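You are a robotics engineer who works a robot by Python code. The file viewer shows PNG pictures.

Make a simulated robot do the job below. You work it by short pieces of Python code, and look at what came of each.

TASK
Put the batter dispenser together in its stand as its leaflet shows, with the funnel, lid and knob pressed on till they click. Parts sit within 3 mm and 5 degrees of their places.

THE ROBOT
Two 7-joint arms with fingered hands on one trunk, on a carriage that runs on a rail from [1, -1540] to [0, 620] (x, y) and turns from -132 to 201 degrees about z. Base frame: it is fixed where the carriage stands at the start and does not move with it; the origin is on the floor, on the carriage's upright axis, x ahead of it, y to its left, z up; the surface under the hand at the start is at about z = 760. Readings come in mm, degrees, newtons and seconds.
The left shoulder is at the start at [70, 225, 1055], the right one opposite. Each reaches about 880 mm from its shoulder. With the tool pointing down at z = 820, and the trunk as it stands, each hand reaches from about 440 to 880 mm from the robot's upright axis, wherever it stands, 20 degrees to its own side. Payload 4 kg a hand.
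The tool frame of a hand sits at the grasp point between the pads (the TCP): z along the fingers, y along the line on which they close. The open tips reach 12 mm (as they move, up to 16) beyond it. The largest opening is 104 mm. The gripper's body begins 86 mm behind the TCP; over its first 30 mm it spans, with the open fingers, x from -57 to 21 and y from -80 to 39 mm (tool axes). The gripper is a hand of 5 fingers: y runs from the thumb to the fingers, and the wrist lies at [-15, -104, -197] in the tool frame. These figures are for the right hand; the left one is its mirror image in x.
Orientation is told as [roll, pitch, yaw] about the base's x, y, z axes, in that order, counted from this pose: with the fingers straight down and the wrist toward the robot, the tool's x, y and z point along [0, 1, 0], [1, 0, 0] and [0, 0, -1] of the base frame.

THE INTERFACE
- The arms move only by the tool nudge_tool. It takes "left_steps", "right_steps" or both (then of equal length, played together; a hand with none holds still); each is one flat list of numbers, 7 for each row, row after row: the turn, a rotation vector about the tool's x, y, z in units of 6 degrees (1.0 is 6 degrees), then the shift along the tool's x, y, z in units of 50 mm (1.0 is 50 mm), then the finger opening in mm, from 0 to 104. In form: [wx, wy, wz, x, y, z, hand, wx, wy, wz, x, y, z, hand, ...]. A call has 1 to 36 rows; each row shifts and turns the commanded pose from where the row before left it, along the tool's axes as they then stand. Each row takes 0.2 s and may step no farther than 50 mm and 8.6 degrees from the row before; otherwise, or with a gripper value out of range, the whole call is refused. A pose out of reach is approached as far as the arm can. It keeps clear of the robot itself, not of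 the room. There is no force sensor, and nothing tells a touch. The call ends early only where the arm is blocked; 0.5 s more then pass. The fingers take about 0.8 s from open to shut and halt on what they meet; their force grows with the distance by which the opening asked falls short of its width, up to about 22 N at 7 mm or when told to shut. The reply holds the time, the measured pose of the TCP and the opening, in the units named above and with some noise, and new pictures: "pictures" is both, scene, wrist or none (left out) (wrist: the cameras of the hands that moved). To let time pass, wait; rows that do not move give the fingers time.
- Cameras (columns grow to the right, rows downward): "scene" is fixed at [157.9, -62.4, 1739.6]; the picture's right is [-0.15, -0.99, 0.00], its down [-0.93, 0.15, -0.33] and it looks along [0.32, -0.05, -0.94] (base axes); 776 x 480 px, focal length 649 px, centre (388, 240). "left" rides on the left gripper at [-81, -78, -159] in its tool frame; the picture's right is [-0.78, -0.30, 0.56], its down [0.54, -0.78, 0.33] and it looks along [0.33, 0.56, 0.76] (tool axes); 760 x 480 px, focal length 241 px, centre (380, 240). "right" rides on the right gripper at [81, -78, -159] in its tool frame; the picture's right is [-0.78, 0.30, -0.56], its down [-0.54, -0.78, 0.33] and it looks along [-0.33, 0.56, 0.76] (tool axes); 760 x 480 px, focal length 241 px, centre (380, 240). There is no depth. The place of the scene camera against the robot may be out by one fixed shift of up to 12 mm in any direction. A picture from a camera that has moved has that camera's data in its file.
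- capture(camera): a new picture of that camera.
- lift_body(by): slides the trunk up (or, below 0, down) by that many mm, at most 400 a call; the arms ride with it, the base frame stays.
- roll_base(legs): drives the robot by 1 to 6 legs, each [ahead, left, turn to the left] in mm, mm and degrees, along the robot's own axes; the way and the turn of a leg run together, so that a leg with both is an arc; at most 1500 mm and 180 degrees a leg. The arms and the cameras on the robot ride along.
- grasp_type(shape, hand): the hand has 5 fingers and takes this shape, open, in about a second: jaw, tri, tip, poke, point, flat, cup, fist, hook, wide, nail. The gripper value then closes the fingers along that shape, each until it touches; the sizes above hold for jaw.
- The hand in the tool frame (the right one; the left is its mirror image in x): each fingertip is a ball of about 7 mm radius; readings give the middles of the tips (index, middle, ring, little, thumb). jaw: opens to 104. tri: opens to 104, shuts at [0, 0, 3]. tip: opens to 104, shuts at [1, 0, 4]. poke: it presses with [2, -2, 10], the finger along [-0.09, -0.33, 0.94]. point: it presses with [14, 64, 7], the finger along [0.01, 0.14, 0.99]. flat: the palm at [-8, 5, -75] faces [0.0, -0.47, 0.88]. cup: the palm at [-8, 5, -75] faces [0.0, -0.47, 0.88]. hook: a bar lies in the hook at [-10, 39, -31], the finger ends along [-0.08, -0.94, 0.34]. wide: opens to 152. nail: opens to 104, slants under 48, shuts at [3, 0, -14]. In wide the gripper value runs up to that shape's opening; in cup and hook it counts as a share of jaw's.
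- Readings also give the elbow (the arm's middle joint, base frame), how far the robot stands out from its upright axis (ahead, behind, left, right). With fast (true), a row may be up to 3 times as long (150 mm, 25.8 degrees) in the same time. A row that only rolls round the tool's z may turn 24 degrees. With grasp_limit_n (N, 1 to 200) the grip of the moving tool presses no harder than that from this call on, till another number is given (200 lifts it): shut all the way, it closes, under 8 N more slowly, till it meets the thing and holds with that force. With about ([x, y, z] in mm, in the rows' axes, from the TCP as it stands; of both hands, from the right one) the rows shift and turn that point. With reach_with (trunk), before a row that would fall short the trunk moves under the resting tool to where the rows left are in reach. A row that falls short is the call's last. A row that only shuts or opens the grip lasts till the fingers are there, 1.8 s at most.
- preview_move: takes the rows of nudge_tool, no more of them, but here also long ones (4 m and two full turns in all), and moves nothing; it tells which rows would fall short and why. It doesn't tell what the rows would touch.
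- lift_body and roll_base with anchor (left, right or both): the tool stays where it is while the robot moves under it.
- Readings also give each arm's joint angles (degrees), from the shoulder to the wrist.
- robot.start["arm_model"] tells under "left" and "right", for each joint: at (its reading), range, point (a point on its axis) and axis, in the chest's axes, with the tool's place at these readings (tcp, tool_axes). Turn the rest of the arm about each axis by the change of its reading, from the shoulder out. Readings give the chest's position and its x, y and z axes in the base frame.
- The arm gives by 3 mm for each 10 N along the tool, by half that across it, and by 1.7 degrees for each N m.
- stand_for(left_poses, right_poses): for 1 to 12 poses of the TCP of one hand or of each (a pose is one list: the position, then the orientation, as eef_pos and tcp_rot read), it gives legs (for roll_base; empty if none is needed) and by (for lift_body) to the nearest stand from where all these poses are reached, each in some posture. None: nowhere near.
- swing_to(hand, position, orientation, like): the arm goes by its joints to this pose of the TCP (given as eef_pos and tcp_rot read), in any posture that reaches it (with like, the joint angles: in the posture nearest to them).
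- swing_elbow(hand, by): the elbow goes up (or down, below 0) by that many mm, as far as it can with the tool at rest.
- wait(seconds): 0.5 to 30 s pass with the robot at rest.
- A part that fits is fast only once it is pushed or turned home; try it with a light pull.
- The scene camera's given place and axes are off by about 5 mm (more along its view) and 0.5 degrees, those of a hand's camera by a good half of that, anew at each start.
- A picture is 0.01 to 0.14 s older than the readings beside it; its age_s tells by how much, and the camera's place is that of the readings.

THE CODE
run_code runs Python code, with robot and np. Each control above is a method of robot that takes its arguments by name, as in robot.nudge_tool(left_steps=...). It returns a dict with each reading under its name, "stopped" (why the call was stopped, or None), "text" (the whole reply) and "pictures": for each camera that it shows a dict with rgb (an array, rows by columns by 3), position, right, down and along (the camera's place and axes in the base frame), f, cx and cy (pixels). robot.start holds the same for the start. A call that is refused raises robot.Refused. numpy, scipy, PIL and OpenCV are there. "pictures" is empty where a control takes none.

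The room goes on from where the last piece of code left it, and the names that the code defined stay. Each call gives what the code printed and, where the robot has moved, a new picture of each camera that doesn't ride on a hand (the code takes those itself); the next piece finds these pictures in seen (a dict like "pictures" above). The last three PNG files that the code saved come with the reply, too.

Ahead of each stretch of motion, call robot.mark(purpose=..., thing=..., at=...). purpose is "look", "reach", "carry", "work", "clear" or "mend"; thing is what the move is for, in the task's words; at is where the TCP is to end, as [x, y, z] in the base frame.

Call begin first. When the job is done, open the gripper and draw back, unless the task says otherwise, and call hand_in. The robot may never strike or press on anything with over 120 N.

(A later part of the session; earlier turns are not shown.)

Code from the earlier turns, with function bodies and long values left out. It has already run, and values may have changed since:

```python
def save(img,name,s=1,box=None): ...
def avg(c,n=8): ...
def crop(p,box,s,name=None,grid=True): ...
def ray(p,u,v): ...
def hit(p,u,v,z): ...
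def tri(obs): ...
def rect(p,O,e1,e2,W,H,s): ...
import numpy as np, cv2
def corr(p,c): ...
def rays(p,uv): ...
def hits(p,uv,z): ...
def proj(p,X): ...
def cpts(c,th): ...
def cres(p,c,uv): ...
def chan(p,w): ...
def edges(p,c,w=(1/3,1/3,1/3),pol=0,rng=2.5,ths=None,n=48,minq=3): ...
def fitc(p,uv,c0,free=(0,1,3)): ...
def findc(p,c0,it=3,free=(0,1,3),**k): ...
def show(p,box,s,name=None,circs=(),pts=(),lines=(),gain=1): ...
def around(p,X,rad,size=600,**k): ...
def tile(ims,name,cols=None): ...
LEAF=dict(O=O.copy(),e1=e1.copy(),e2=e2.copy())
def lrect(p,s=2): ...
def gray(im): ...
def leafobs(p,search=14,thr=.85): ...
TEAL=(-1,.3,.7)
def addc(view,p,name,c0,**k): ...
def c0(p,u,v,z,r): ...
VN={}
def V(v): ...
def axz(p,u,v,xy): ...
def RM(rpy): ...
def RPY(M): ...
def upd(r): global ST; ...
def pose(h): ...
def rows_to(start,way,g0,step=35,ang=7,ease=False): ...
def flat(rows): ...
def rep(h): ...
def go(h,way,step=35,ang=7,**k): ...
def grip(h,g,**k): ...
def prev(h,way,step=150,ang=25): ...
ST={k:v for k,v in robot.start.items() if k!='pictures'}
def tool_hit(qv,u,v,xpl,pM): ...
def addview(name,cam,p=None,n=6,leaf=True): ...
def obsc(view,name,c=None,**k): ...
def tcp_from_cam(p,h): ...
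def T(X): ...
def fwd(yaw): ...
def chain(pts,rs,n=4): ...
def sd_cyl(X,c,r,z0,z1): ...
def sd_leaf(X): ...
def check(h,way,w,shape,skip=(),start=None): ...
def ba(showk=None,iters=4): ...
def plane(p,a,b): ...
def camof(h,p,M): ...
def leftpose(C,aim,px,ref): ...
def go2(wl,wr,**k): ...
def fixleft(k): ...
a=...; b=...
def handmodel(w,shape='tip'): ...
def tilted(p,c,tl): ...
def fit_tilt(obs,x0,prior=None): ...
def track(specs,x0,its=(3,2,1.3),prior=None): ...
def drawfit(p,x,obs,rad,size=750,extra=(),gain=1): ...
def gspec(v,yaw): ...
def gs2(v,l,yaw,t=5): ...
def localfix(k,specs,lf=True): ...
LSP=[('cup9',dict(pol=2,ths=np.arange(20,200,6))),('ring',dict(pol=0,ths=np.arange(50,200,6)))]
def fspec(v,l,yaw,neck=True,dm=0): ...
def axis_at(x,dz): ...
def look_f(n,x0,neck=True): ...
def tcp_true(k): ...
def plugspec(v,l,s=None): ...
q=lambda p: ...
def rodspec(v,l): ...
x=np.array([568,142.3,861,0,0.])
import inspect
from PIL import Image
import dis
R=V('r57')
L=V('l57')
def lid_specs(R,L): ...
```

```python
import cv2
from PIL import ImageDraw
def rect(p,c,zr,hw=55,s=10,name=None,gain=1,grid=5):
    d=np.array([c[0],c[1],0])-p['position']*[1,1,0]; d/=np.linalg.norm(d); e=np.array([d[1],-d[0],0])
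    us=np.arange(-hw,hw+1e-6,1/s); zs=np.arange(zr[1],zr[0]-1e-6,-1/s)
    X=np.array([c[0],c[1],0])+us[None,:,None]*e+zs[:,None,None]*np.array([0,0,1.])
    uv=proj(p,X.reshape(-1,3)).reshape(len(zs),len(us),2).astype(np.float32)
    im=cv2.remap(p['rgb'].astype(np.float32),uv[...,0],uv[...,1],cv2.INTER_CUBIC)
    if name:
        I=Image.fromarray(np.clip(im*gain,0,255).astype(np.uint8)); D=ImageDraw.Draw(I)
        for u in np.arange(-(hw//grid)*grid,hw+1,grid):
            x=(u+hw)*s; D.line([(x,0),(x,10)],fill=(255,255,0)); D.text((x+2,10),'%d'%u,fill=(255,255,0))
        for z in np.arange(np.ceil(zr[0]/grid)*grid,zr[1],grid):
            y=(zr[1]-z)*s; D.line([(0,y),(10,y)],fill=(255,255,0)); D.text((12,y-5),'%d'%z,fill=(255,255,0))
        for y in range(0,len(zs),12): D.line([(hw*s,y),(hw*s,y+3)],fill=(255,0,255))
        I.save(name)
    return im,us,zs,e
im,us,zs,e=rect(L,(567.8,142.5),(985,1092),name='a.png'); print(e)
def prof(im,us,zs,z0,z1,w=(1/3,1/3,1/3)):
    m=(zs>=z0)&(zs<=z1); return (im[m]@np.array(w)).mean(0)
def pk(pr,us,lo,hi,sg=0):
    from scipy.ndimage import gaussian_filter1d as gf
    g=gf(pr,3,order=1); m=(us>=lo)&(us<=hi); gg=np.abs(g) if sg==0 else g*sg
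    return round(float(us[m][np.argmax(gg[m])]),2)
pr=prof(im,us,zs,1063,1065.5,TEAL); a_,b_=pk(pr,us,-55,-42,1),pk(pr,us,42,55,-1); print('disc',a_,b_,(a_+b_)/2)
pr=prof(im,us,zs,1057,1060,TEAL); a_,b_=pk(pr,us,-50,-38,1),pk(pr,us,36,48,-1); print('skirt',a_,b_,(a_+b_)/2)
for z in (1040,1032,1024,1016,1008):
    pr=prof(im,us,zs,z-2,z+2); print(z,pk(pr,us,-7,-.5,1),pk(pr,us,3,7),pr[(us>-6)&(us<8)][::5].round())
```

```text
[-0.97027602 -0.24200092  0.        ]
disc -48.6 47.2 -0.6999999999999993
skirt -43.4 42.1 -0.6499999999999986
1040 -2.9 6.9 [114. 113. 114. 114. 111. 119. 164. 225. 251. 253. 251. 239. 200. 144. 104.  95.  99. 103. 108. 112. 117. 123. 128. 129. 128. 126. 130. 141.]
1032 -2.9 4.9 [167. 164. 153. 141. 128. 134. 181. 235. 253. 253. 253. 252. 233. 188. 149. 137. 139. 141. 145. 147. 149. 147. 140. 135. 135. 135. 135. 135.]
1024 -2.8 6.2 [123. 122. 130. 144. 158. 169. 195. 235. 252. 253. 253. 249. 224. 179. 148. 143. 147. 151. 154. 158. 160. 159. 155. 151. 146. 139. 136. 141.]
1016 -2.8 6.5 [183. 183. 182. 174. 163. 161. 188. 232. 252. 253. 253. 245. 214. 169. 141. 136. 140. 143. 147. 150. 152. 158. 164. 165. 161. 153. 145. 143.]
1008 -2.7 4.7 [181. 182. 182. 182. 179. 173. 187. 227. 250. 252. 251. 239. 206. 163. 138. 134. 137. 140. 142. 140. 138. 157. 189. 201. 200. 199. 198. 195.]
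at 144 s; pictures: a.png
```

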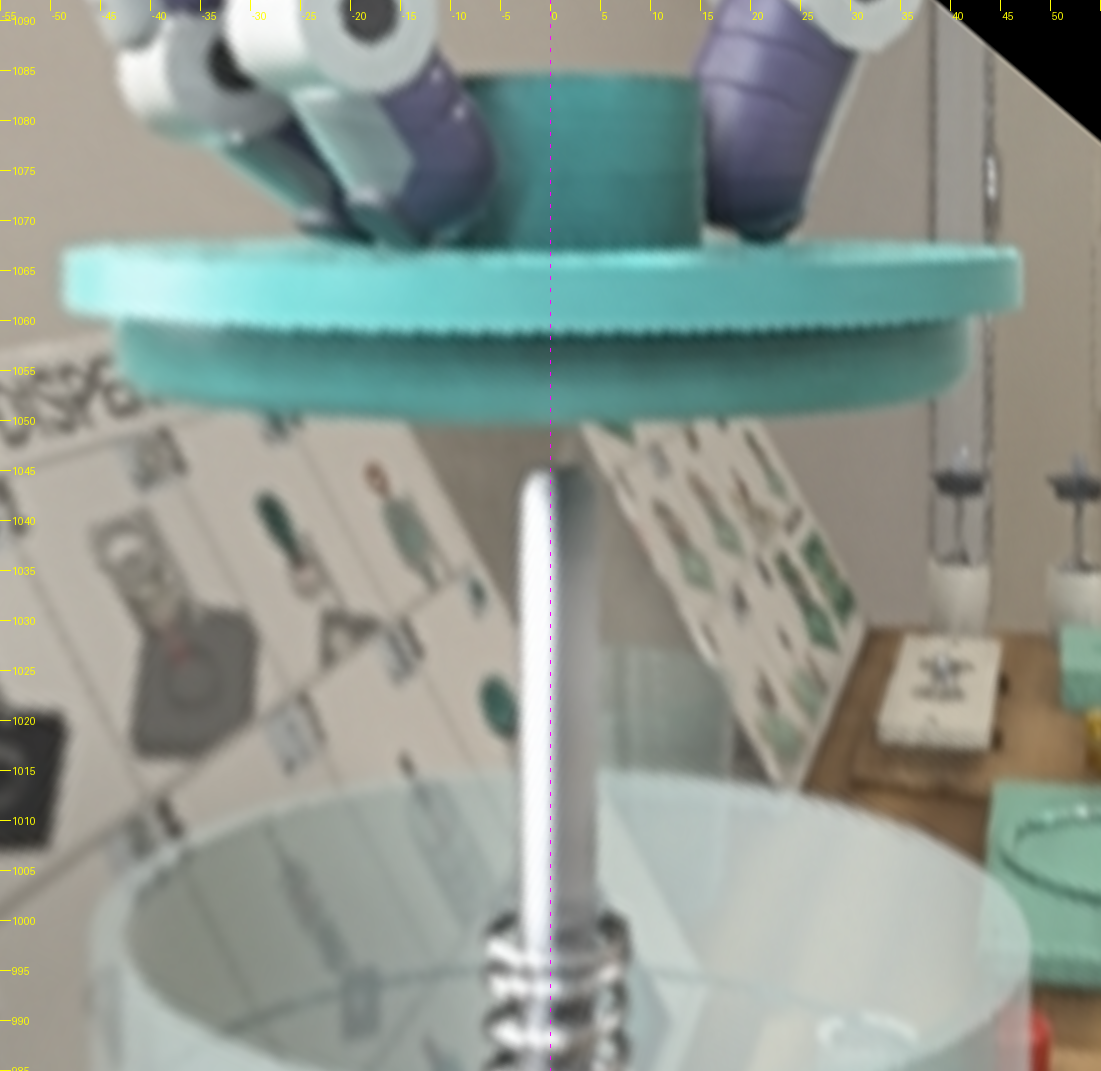

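```python
def lat(p,c,X):
    d=np.array([c[0],c[1],0])-p['position']*[1,1,0]; d/=np.linalg.norm(d); e=np.array([d[1],-d[0],0])
    return float((np.array([X[0],X[1],0])-[c[0],c[1],0])@e),e
c0=(567.8,142.5)
h=findc(R,[570,141,1084.7,4.36],pol=0,n=24,free=(0,1,3)); print(h)
fr=findc(R,[567.5,142,1002,46],pol=0,ths=np.r_[np.arange(95,265,5)],free=(0,1,3)); print(fr)
im,us,zs,e=rect(R,c0,(860,1100),hw=60,s=5,name='a.png',grid=10); print(e)
print('lid',lat(R,c0,x), 'hole',lat(R,c0,h[0] if isinstance(h,tuple) else h),'fun',lat(R,c0,fr[0] if isinstance(fr,tuple) else fr))
im,us,zs,e=rect(R,c0,(860,960),hw=20,s=10,name='b.png',grid=5)
for z in (905,910,915,920):
    pr=prof(im,us,zs,z-2,z+2); print(z,pk(pr,us,-7,-1,-1),pk(pr,us,1,7,1))
```

```text
(array([ 570.10508878,  140.5510031 , 1084.7       ,    4.26541906]), array([[387.13846882, 282.56499998],
       [386.33342559, 281.43173076],
       [385.41862419, 280.47737531],
       [384.40699711, 279.71700533],
       [383.27169786, 279.2690021 ],
       [382.09135699, 279.28028474],
       [381.03784868, 279.75240108],
       [380.11881111, 280.46731103],
       [379.41601775, 281.47839318],
       [378.98052232, 282.71882716],
       [378.94540013, 284.10257565],
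       [379.12000203, 285.51493373],
       [379.50134729, 286.91818768],
       [380.24844305, 288.14737331],
       [381.14800747, 289.21567665],
       [382.31953313, 289.8200899 ],
       [383.49569634, 290.14778612],
       [384.65648616, 290.10084456],
       [385.72165271, 289.68616519],
       [386.6943573 , 289.00215244],
       [387.38075405, 287.94796912],
       [387.79042337, 286.68500511],
       [387.80106521, 285.30193614],
       [387.5146045 , 283.9280093 ]]), np.float64(0.06606655350372916))
(array([ 567.83106986,  141.86288306, 1002.        ,   46.36815511]), array([[314.71197391, 260.92701642],
       [311.5806162 , 262.87191381],
       [308.42392715, 264.88128549],
       [305.4041817 , 267.22025221],
       [302.62552787, 269.94903648],
       [300.1366532 , 273.03525591],
       [297.72920773, 276.27817392],
       [295.40244325, 279.70174977],
       [293.99495251, 283.67291951],
       [292.55118071, 287.66264286],
       [291.05750674, 291.73707195],
       [290.80473942, 296.12787165],
       [290.43830407, 300.50507035],
       [290.45797978, 304.9324377 ],
       [291.06845698, 309.33758312],
       [291.57948812, 313.77891706],
       [292.87392988, 318.05972902],
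       [294.36036347, 322.26796548],
       [296.39698918, 326.21663047],
       [298.60582052, 330.03750354],
       [301.30255139, 333.48256807],
       [304.13901084, 336.75407764],
       [307.37716861, 339.55154377],
       [310.60337403, 342.31014031],
       [314.25466589, 344.3644229 ],
       [317.92389696, 346.28821501],
       [321.79464097, 347.62309656],
       [325.76790966, 348.34379359],
       [329.72738411, 348.64212293],
       [333.63993614, 348.72950227],
       [337.51747897, 348.51785604],
       [341.28653061, 347.72347558],
       [345.02035831, 346.84997589],
       [348.31518411, 344.88736489]]), np.float64(0.17494387995262933))
[-0.13421421 -0.99095234  0.        ]
lid (1.1599771116133395, array([-0.13421421, -0.99095234,  0.        ])) hole (1.621987375567453, array([-0.13421421, -0.99095234,  0.        ])) fun (0.6271825051927769, array([-0.13421421, -0.99095234,  0.        ]))
905 -2.8 4.4
910 -2.5 4.5
915 -2.8 4.5
920 -2.5 4.4
at 144 s; pictures: a.png, b.png
```

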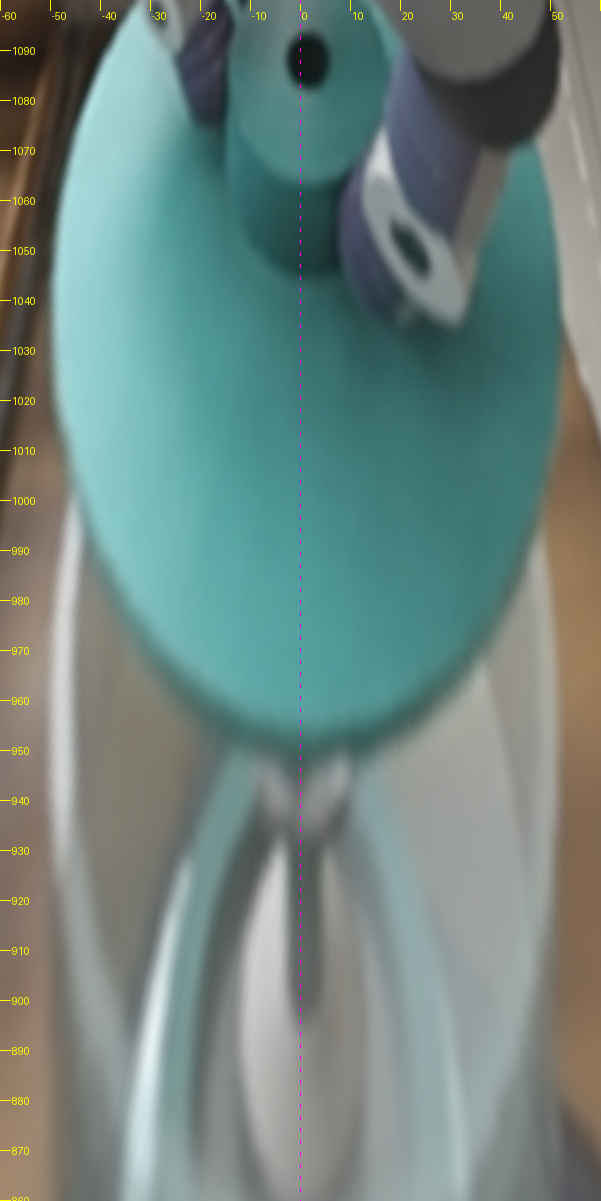

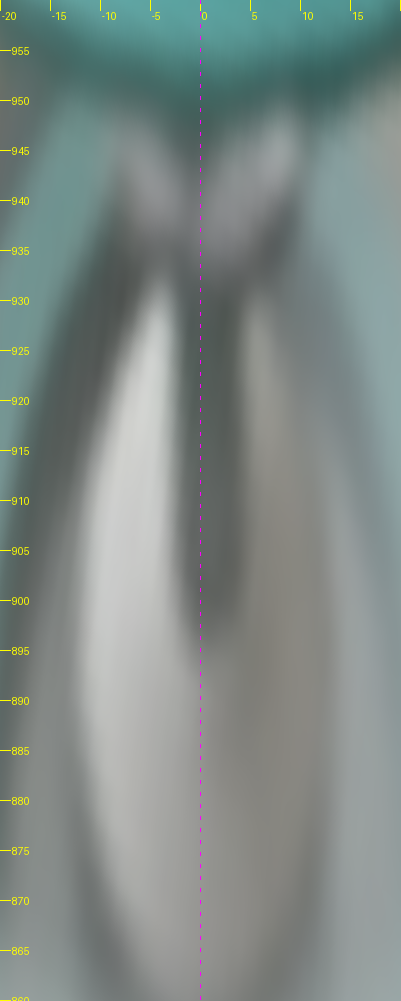

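```python
robot.mark(purpose='carry',thing='lid',at=[566.1,141.1,1020])
r=go('right',[((566.1,141.1,1072),(0,0,38),None,4)])
print(pose('right'))
R=addview('r58','right');L=addview('l58','left')
R=localfix('r58',[('cup9',dict(pol=2,ths=np.arange(130,215,6)))]); L=localfix('l58',LSP)
def lidlat(R,L,zt):
    im,us,zs,e=rect(L,c0,(985,1092),name='a.png')
    pr=prof(im,us,zs,zt-3.5,zt-1,TEAL); a_,b_=pk(pr,us,-55,-42,1),pk(pr,us,42,55,-1); print('L disc',a_,b_,(a_+b_)/2)
    for z in (1008,):
        pr=prof(im,us,zs,z-2,z+2); a_,b_=pk(pr,us,-7,-.5,1),pk(pr,us,3,7); print('L rod',a_,b_,(a_+b_)/2)
    x,obs=track(lid_specs(R,L),[567.5,141.7,zt,0,0]); print('R lid',lat(R,c0,x)[0])
    fr=findc(R,[567.5,142,1002,46],pol=0,ths=np.r_[np.arange(105,255,5)],free=(0,1,3)); print('R fun',fr[0].round(1),lat(R,c0,fr[0])[0])
    rect(R,c0,(860,1100),hw=60,s=5,name='b.png',grid=10)
    return x
x=lidlat(R,L,1058.5)
```

```text
right t 145.2 pos [ 565.9  144.  1073. ] rot [0.1, -0.1, 37.7] w 24.5 | meas-cmd [-0.2  2.9  1. ] [ 0.1 -0.  -0.3] stopped None
(array([ 565.9,  144. , 1073. ]), array([[-0.61152852,  0.79122233,  0.00031363],
       [ 0.79122047,  0.61152611,  0.00244826],
       [ 0.00174533,  0.00174533, -0.99999695]]))
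Traceback (most recent call last):
  File "code10", line 6, in addview
    o=leafobs(V(name))
  File "code5", line 117, in leafobs
    im=lrect(p); g=gray(im); out={}
  File "code5", line 105, in lrect
    im=rect(p,LEAF['O'],LEAF['e1'],LEAF['e2'],440,320,s); return im
  File "code92", line 5, in rect
    us=np.arange(-hw,hw+1e-6,1/s); zs=np.arange(zr[1],zr[0]-1e-6,-1/s)
ValueError: The truth value of an array with more than one element is ambiguous. Use a.any() or a.all()
at 145 s; pictures: scene
```

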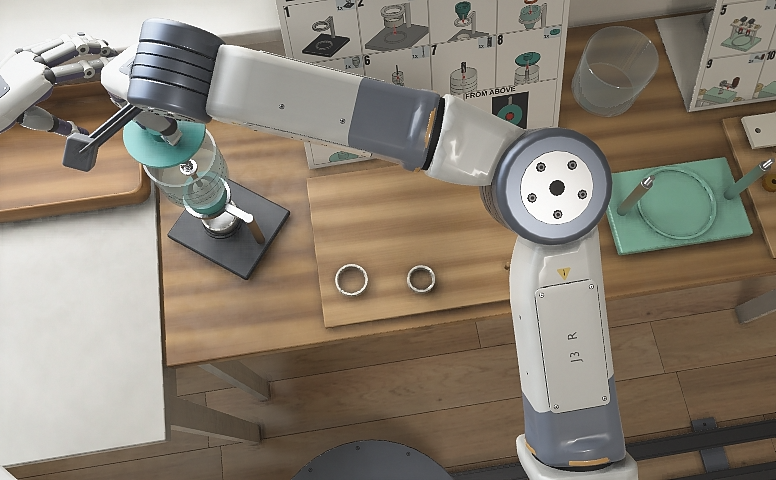

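```python
vrect=rect
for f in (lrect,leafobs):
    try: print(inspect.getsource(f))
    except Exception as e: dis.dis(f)
print(LEAF)
import linecache
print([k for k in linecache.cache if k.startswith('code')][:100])
```

```text
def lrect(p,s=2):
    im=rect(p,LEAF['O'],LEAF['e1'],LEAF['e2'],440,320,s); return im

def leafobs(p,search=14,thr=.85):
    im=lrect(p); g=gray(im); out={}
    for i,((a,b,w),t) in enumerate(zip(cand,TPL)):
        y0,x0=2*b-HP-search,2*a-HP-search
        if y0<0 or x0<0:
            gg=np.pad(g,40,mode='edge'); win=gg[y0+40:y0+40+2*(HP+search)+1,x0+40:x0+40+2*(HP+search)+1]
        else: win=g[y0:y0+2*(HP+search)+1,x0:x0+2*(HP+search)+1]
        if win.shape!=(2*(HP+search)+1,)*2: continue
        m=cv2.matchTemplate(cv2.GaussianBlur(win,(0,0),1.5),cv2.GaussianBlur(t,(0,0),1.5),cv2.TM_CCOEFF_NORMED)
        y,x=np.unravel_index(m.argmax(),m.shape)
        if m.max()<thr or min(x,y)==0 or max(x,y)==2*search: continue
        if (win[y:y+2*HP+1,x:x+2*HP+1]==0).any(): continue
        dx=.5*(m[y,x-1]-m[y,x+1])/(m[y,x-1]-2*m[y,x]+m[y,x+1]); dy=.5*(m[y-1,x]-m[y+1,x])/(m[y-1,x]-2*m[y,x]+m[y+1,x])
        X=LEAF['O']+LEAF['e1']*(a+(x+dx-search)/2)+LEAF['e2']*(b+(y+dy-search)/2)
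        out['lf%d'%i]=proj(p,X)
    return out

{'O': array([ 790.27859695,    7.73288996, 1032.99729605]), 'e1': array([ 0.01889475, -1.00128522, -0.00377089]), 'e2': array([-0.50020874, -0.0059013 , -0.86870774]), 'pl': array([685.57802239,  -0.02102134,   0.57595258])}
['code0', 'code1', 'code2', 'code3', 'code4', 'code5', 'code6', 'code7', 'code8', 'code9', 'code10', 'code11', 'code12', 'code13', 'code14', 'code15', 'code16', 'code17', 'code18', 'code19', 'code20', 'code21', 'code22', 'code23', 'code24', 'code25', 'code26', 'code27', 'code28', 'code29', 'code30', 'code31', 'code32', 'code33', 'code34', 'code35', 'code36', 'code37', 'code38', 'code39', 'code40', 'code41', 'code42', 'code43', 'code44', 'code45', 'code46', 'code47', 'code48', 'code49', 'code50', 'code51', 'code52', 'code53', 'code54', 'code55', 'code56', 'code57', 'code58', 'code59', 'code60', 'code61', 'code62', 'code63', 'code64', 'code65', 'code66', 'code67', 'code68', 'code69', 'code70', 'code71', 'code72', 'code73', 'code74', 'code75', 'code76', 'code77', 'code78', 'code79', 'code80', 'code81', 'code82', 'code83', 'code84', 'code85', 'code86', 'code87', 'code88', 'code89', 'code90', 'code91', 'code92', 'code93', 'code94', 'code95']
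at 145 s; pictures: none, as the robot has not moved
```

```python
import re
def olddef(nm):
    out=[]
    for k in [k for k in linecache.cache if k.startswith('code')]:
        ls=linecache.cache[k][2]
        for i,l in enumerate(ls):
            if l.startswith('def %s('%nm):
                j=i+1
                while j<len(ls) and (ls[j].startswith(' ') or not ls[j].strip()): j+=1
                out.append((k,''.join(ls[i:j])))
    return out
for nm in('rect','pk','prof','lat','go','grip','rows','prev','check'):
    for k,s_ in olddef(nm): print(k); print(s_)
```

```text
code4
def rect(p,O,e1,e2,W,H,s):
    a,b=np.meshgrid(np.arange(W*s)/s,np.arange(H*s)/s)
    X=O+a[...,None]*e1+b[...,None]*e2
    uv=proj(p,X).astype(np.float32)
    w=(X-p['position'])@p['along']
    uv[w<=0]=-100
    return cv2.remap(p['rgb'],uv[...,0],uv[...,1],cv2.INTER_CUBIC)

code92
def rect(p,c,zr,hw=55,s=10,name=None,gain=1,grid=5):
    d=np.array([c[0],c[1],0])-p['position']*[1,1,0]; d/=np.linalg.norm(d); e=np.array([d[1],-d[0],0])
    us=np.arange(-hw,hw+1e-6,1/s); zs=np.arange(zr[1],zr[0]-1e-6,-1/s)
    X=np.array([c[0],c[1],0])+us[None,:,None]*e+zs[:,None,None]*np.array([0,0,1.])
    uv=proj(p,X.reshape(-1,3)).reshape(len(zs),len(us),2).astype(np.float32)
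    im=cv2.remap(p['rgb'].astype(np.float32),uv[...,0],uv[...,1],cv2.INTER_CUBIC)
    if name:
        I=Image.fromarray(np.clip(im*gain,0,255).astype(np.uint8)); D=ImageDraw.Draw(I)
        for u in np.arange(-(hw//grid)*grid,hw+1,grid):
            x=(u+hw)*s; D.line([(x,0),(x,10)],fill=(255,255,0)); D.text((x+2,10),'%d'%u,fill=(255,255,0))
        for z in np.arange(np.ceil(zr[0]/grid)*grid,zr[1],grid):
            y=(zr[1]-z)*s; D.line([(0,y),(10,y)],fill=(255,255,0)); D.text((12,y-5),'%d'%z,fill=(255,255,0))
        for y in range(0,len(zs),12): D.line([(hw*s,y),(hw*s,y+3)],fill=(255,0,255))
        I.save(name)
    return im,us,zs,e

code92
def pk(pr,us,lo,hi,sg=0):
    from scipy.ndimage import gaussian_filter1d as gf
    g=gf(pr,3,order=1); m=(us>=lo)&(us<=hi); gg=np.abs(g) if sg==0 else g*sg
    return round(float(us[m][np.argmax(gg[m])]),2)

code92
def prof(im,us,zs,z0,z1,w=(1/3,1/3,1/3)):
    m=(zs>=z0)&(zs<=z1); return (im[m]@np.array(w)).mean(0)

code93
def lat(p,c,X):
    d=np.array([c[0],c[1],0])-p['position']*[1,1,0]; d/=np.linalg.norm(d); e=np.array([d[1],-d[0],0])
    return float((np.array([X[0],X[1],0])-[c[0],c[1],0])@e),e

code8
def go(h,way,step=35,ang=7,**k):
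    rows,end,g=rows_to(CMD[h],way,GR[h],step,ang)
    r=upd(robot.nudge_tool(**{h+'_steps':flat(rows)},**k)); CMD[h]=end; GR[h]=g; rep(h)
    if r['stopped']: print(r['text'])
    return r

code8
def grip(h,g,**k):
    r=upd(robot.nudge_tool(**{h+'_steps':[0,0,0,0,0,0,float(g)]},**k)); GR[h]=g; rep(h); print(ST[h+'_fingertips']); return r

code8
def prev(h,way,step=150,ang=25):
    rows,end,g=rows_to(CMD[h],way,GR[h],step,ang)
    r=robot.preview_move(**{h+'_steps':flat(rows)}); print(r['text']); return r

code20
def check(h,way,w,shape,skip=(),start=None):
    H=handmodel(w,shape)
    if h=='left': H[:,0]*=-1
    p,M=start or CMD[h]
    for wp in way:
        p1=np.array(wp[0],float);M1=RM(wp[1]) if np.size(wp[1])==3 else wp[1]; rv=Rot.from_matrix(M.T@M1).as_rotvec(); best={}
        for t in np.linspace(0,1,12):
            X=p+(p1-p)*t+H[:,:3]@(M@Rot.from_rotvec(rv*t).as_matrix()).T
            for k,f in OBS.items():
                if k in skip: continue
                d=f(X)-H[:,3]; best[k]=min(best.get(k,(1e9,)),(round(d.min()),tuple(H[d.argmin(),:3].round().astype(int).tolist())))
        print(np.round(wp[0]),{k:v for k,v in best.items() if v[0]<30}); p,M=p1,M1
at 145 s; pictures: none, as the robot has not moved
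```

```python
exec(olddef('rect')[0][1])
R=addview('r58','right');L=addview('l58','left')
print(pose('right')[0])
R=localfix('r58',[('cup9',dict(pol=2,ths=np.arange(130,215,6)))]); L=localfix('l58',LSP)
def lidlat(R,L,zt):
    im,us,zs,e=vrect(L,c0,(985,1092),name='a.png')
    pr=prof(im,us,zs,zt-3.5,zt-1,TEAL); a_,b_=pk(pr,us,-55,-42,1),pk(pr,us,42,55,-1); print('L disc',a_,b_,(a_+b_)/2)
    for z in (1008,):
        pr=prof(im,us,zs,z-2,z+2); a_,b_=pk(pr,us,-7,-.5,1),pk(pr,us,3,7); print('L rod',a_,b_,(a_+b_)/2)
    x,obs=track(lid_specs(R,L),[567.5,142.7,zt,0,0]); print('R lid',lat(R,c0,x)[0])
    fr=findc(R,[567.5,142,1002,46],pol=0,ths=np.r_[np.arange(105,255,5)],free=(0,1,3)); print('R fun',fr[0].round(1),lat(R,c0,fr[0])[0])
    im,us,zs,e=vrect(R,c0,(860,1100),hw=60,s=5,name='b.png',grid=10)
    im,us,zs,e=vrect(R,c0,(860,960),hw=20,s=10)
    for z in (905,912):
        pr=prof(im,us,zs,z-2,z+2); a_,b_=pk(pr,us,-7,-1,-1),pk(pr,us,1,7,1); print('R rod',a_,b_,(a_+b_)/2)
    return x
x=lidlat(R,L,1059.5)
```

```text
r58 leaf 20
l58 leaf 17
[ 565.9  144.  1073. ]
r58 [-0.38  0.31 -0.59  0.05 -0.14 -0.12] 0.12 [15]
l58 [-0.14  0.38  0.02  0.17 -0.1   0.03] 0.2 [30, 24]
L disc -46.8 49.3 1.25
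L rod -2.7 4.7 1.0
fit [ 568.   142.2 1058.9    0.6   -0.4] 0.27 [29, 24, 22]
R lid 0.2806472472815254
R fun [ 567.9  142.3 1002.    46.6] 0.2030747584639408
R rod -3.0 4.2 0.6000000000000001
R rod -3.3 4.4 0.5500000000000003
at 145 s; pictures: a.png, b.png
```

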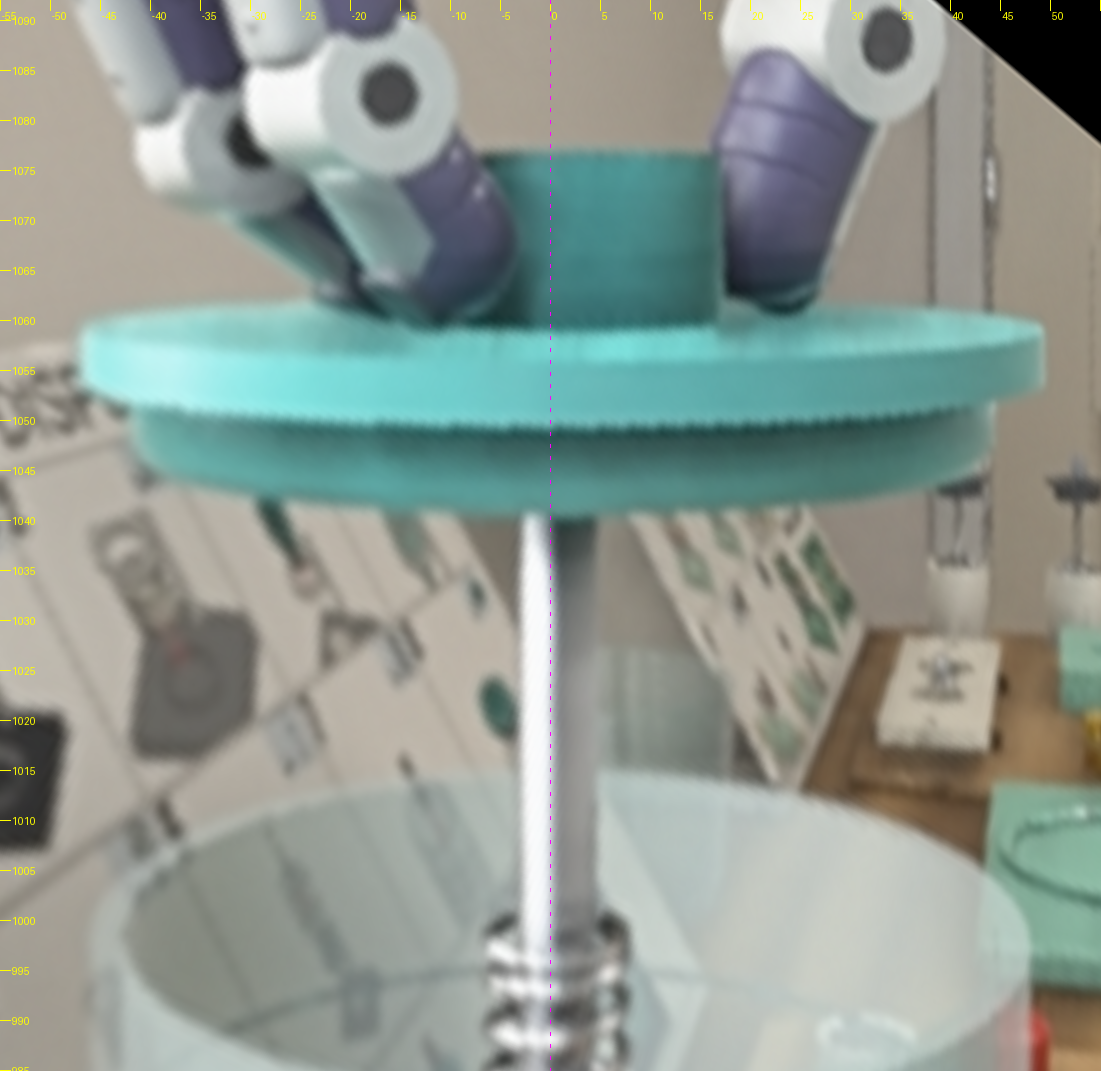

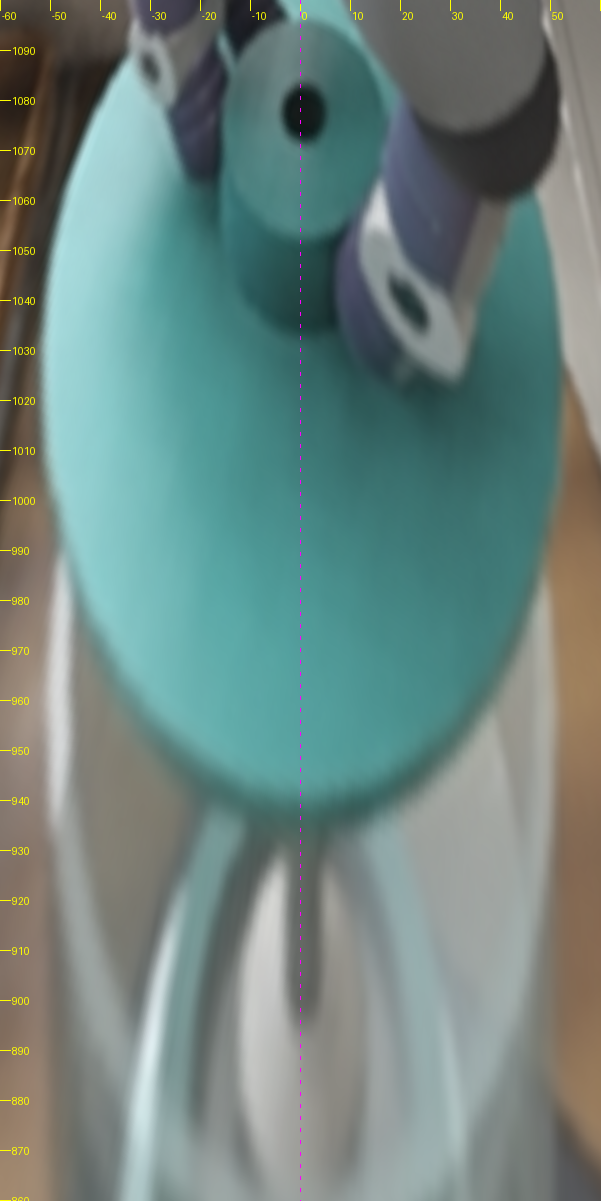

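```python
r=go('right',[((566.2,141.1,1056),(0,0,38),None,3)])
R=addview('r59','right');L=addview('l59','left')
R=localfix('r59',[('cup9',dict(pol=2,ths=np.arange(130,215,6)))]); L=localfix('l59',LSP)
x=lidlat(R,L,1043)
```

```text
right t 146.8 pos [ 567.   143.4 1055.6] rot [0.1, -0.1, 37.7] w 24.5 | meas-cmd [ 0.8  2.3 -0.4] [ 0.1 -0.  -0.3] stopped None
r59 leaf 18
l59 leaf 13
r59 [-0.35 -0.01 -0.2  -0.02 -0.03  0.05] 0.13 [15]
l59 [-0.31  0.42  0.02  0.18 -0.08  0.02] 0.21 [30, 22]
L disc -47.9 48.4 0.25
L rod -2.7 4.6 0.9499999999999997
fit [ 568.6  142.5 1043.     0.5   -0.6] 0.28 [28, 24, 22]
R lid -0.1024196559258762
R fun [ 568.   142.1 1002.    46.6] 0.4040367984978339
R rod -3.1 3.9 0.3999999999999999
R rod -3.3 4.3 0.5
at 147 s; pictures: scene, a.png, b.png
```

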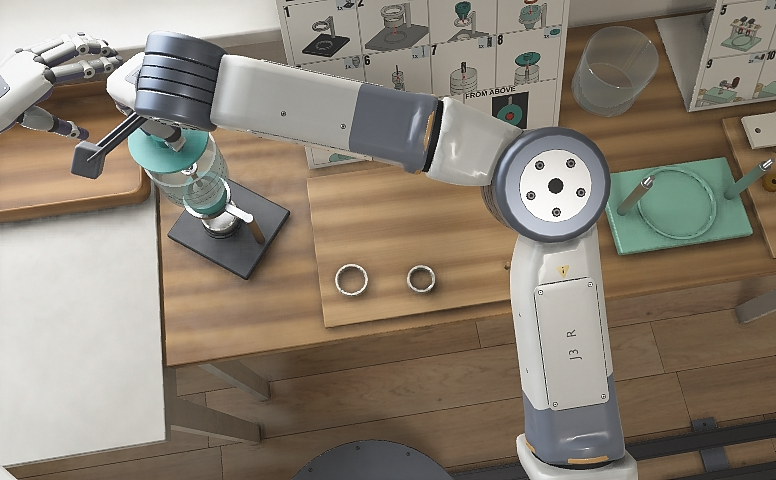

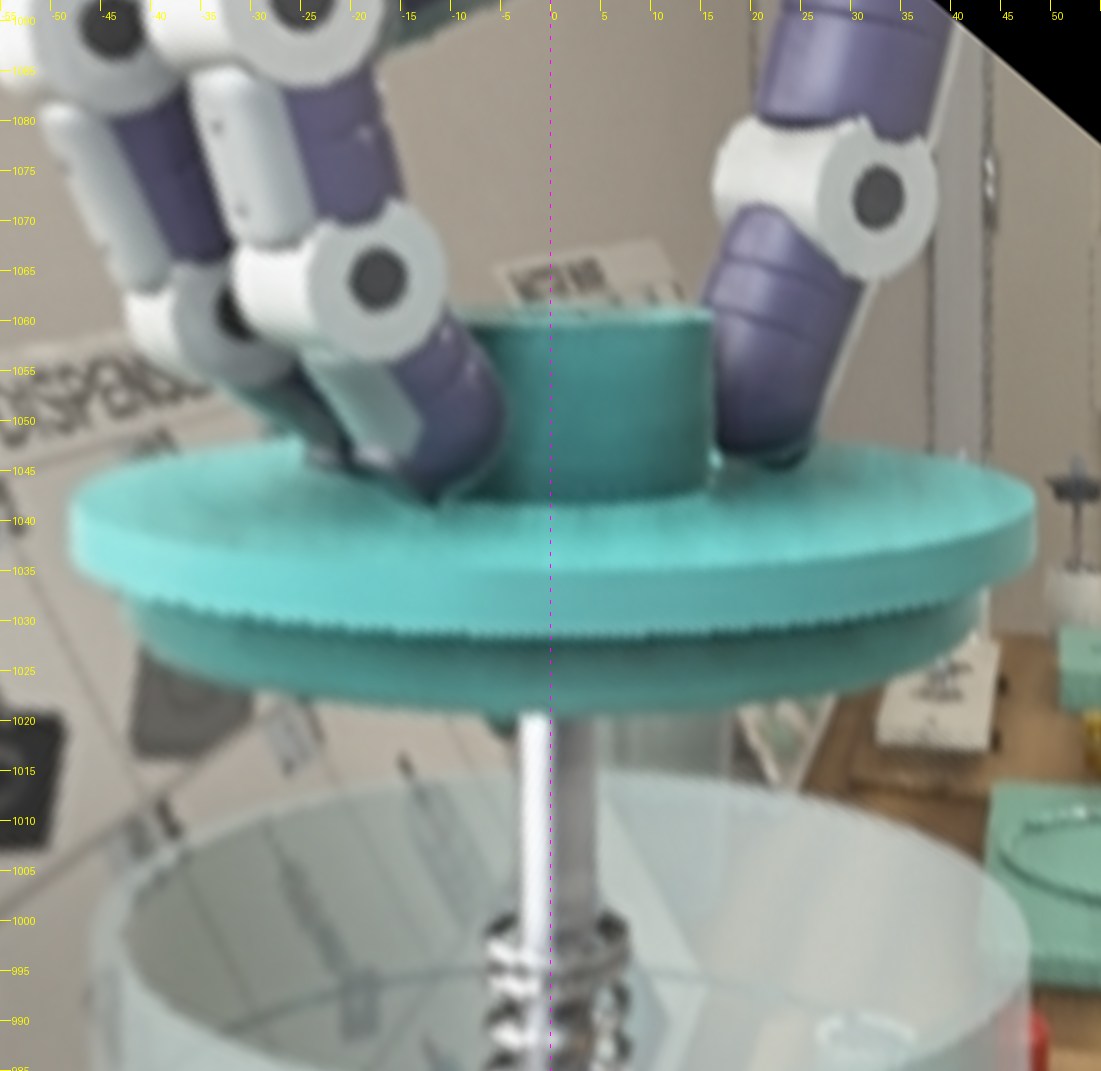

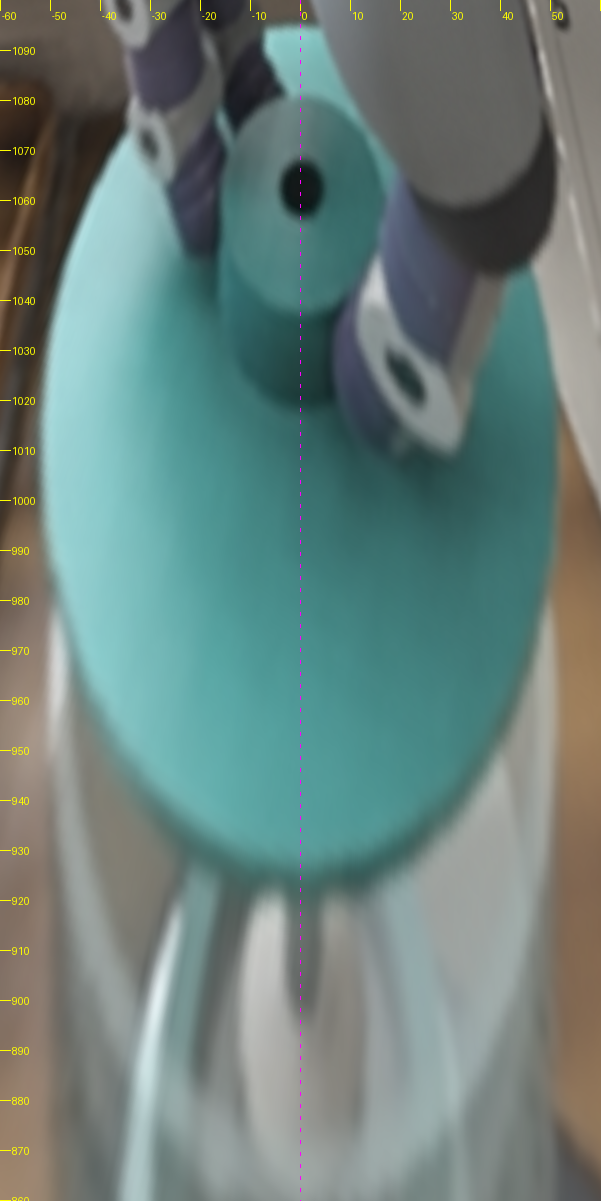

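```python
r=go('right',[((565.6,140.7,1034),(0,0,38),None,6),((565.6,140.7,1022),(0,0,38),None,3)])
R=addview('r60','right');L=addview('l60','left')
R=localfix('r60',[('cup9',dict(pol=2,ths=np.arange(130,215,6)))]); L=localfix('l60',LSP)
def lidchk(R,L,zt):
    im,us,zs,e=vrect(L,c0,(850,1075),hw=60,s=5,name='a.png',grid=10)
    vrect(L,c0,(975,1060),name='b.png')
    sp=lid_specs(R,L)[:2]+[(L,0,47.4,dict(w=TEAL,pol=0,ths=np.arange(205,360,6)))]
    x,obs=track(sp,[567.9,142.2,zt,0,0]); print('R lid',lat(R,c0,x)[0],'L lid',lat(L,c0,x)[0])
    return x
x=lidchk(R,L,1009.5)
```

```text
right t 148.8 pos [ 566.   142.1 1020.9] rot [0.1, -0.1, 37.7] w 24.5 | meas-cmd [ 0.4  1.4 -1.1] [ 0.1 -0.  -0.3] stopped None
r60 leaf 14
l60 leaf 8
r60 [ 0.15 -0.33 -0.69 -0.02  0.01 -0.11] 0.15 [15]
l60 [-0.09  0.3  -0.09  0.15 -0.12  0.02] 0.21 [30, 24]
fit [ 566.9  142.6 1009.4    0.8    0.2] 0.36 [29, 16, 11]
R lid 0.007258195806122336 L lid 0.8538085650791689
at 149 s; pictures: scene, a.png, b.png
```

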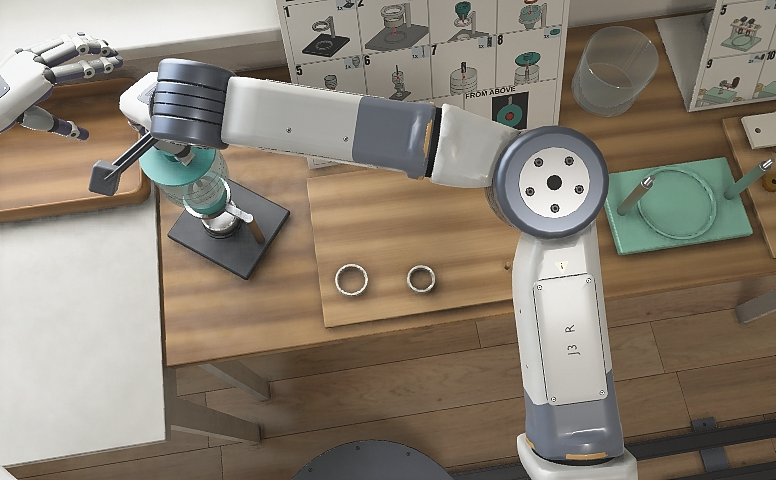

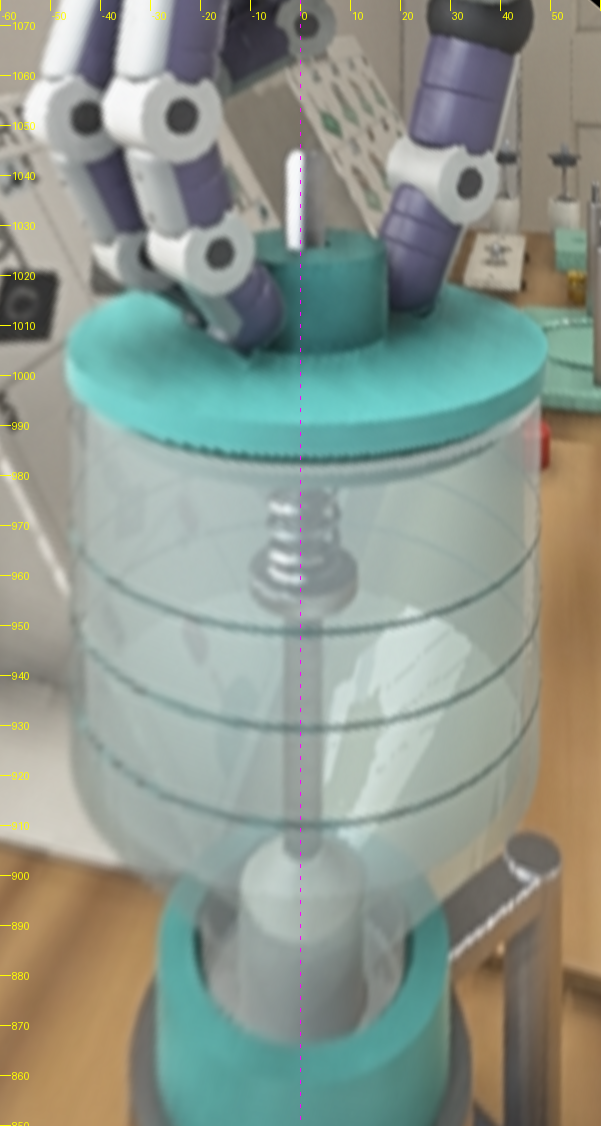

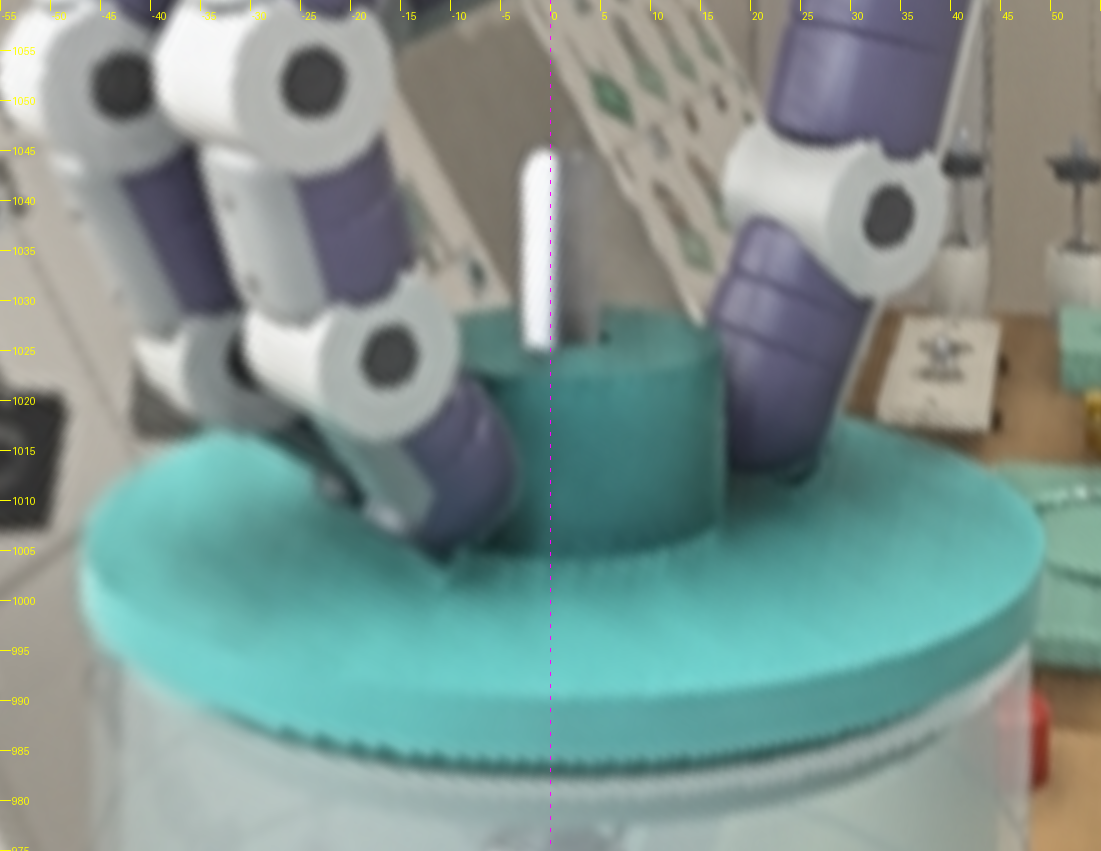

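```python
robot.mark(purpose='work',thing='lid',at=[565.6,140.7,1019])
r=go('right',[((565.6,140.7,1010),(0,0,38),None,2)])
R=addview('r61','right');L=addview('l61','left')
R=localfix('r61',[('cup9',dict(pol=2,ths=np.arange(130,215,6)))]); L=localfix('l61',LSP)
x=lidchk(R,L,1008); print(ST['right_fingertips'])
```

```text
right t 150.1 pos [ 564.8  142.7 1018.1] rot [0.0, -0.4, 37.8] w 24.0 | meas-cmd [-0.8  2.   8.1] [ 0.2 -0.3 -0.2] stopped None
r61 leaf 13
l61 leaf 7
r61 [-0.22 -0.75 -0.3   0.02 -0.02  0.  ] 0.16 [15]
l61 [ 0.09  0.3  -1.22  0.06 -0.11  0.02] 0.21 [30, 21]
fit [ 567.   142.9 1007.5    0.2   -1.6] 0.45 [28, 15, 11]
R lid -0.2585328400039376 L lid 0.634883458030005
[[9.2, 16.9, 2.7], [-9.9, 19.7, 3.4], [-25.0, -4.3, -66.6], [-37.0, -4.6, -71.0], [0.2, -18.7, 2.1]]
at 150 s; pictures: scene, a.png, b.png
```

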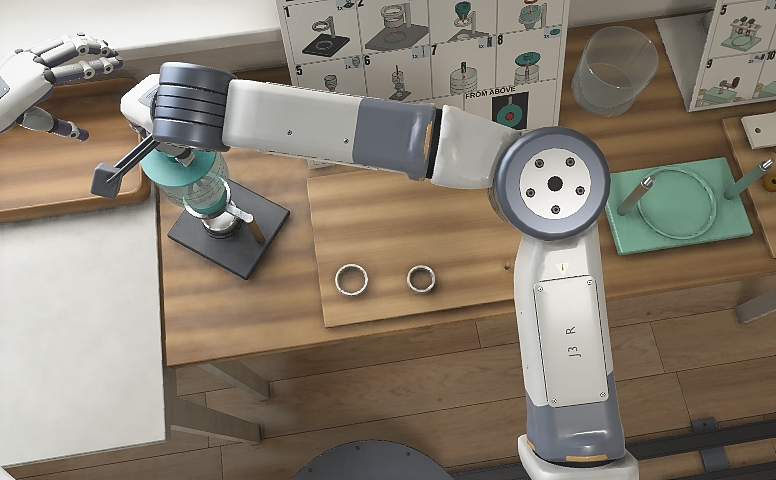

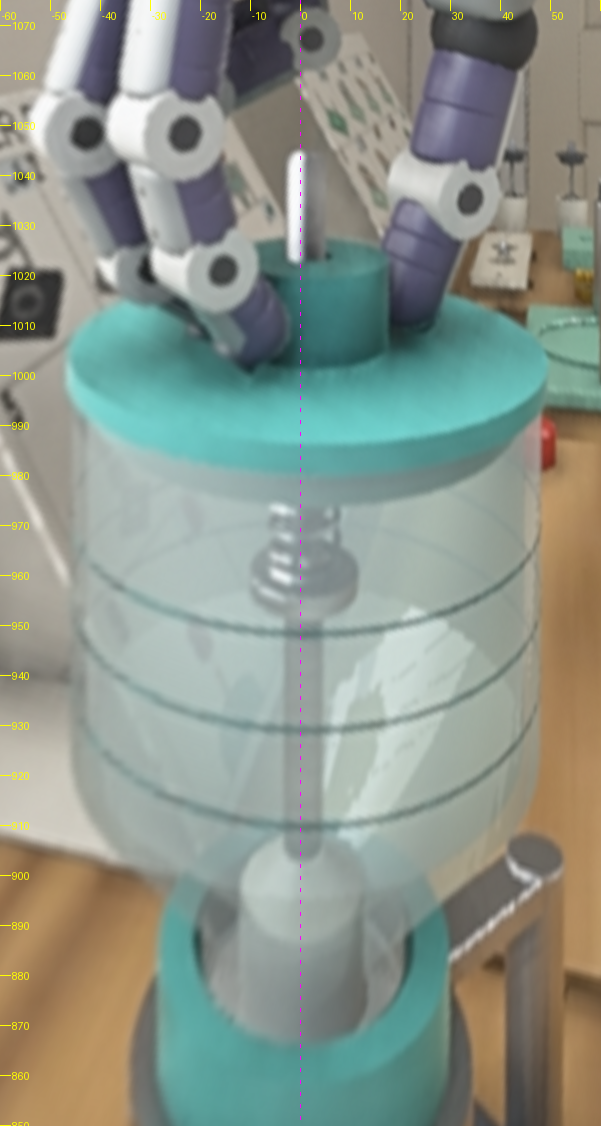

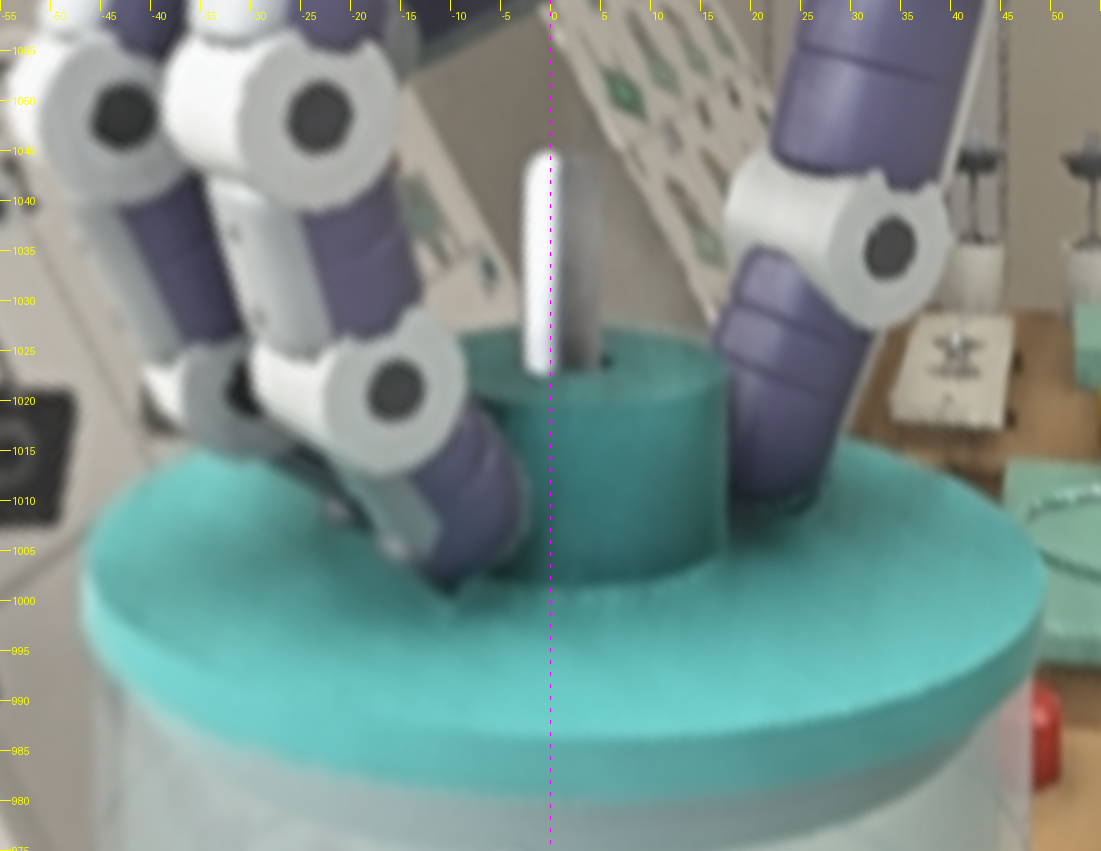

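```python
r=go('right',[((565.6,140.7,1023.5),(0,0,38),None,3)])
R=addview('r62','right');L=addview('l62','left')
VN['l62']=VN['l60'].copy(); L=V('l62')
L1=dict(L); L1['rgb']=V('l61')['rgb']; 
for k_ in('position','right','down','along'): L1[k_]=L[k_]
A,us,zs,e=vrect(L1,c0,(830,1060),hw=55,s=5); B,_,_,_=vrect(L,c0,(830,1060),hw=55,s=5)
Image.fromarray(np.clip(np.hstack([A,B]),0,255).astype(np.uint8)).save('a.png')
def vshift(A,B,zs,us,zr,ur,s=5):
    m=np.where((zs>=zr[0])&(zs<=zr[1]))[0]; n=np.where((us>=ur[0])&(us<=ur[1]))[0]
    t=A[m[0]:m[-1],n[0]:n[-1]]; y0=max(m[0]-40,0); w=B[y0:m[-1]+40,n[0]-10:n[-1]+10]
    c=cv2.matchTemplate(w,t,cv2.TM_CCOEFF_NORMED); y,x_=np.unravel_index(c.argmax(),c.shape)
    return dict(dz=(m[0]-y0-y)/s,du=(x_-10)/s,q=round(float(c.max()),2))
print('lid',vshift(A,B,zs,us,(975,992),(-30,30)))
print('marks',vshift(A,B,zs,us,(905,950),(-40,-15)))
print('nozzle',vshift(A,B,zs,us,(858,885),(-30,-12)))
print('rod',vshift(A,B,zs,us,(1036,1050),(-5,6)))
```

```text
right t 151.6 pos [ 566.1  143.6 1022.5] rot [0.2, 0.1, 37.7] w 23.4 | meas-cmd [ 0.5  2.9 -1. ] [ 0.1  0.2 -0.3] stopped None
r62 leaf 14
l62 leaf 8
lid {'dz': np.float64(5.0), 'du': np.float64(0.2), 'q': 0.99}
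marks {'dz': np.float64(5.6), 'du': np.float64(0.2), 'q': 0.93}
nozzle {'dz': np.float64(4.4), 'du': np.float64(1.0), 'q': 0.97}
rod {'dz': np.float64(3.0), 'du': np.float64(0.2), 'q': 0.85}
at 152 s; pictures: scene, a.png
```

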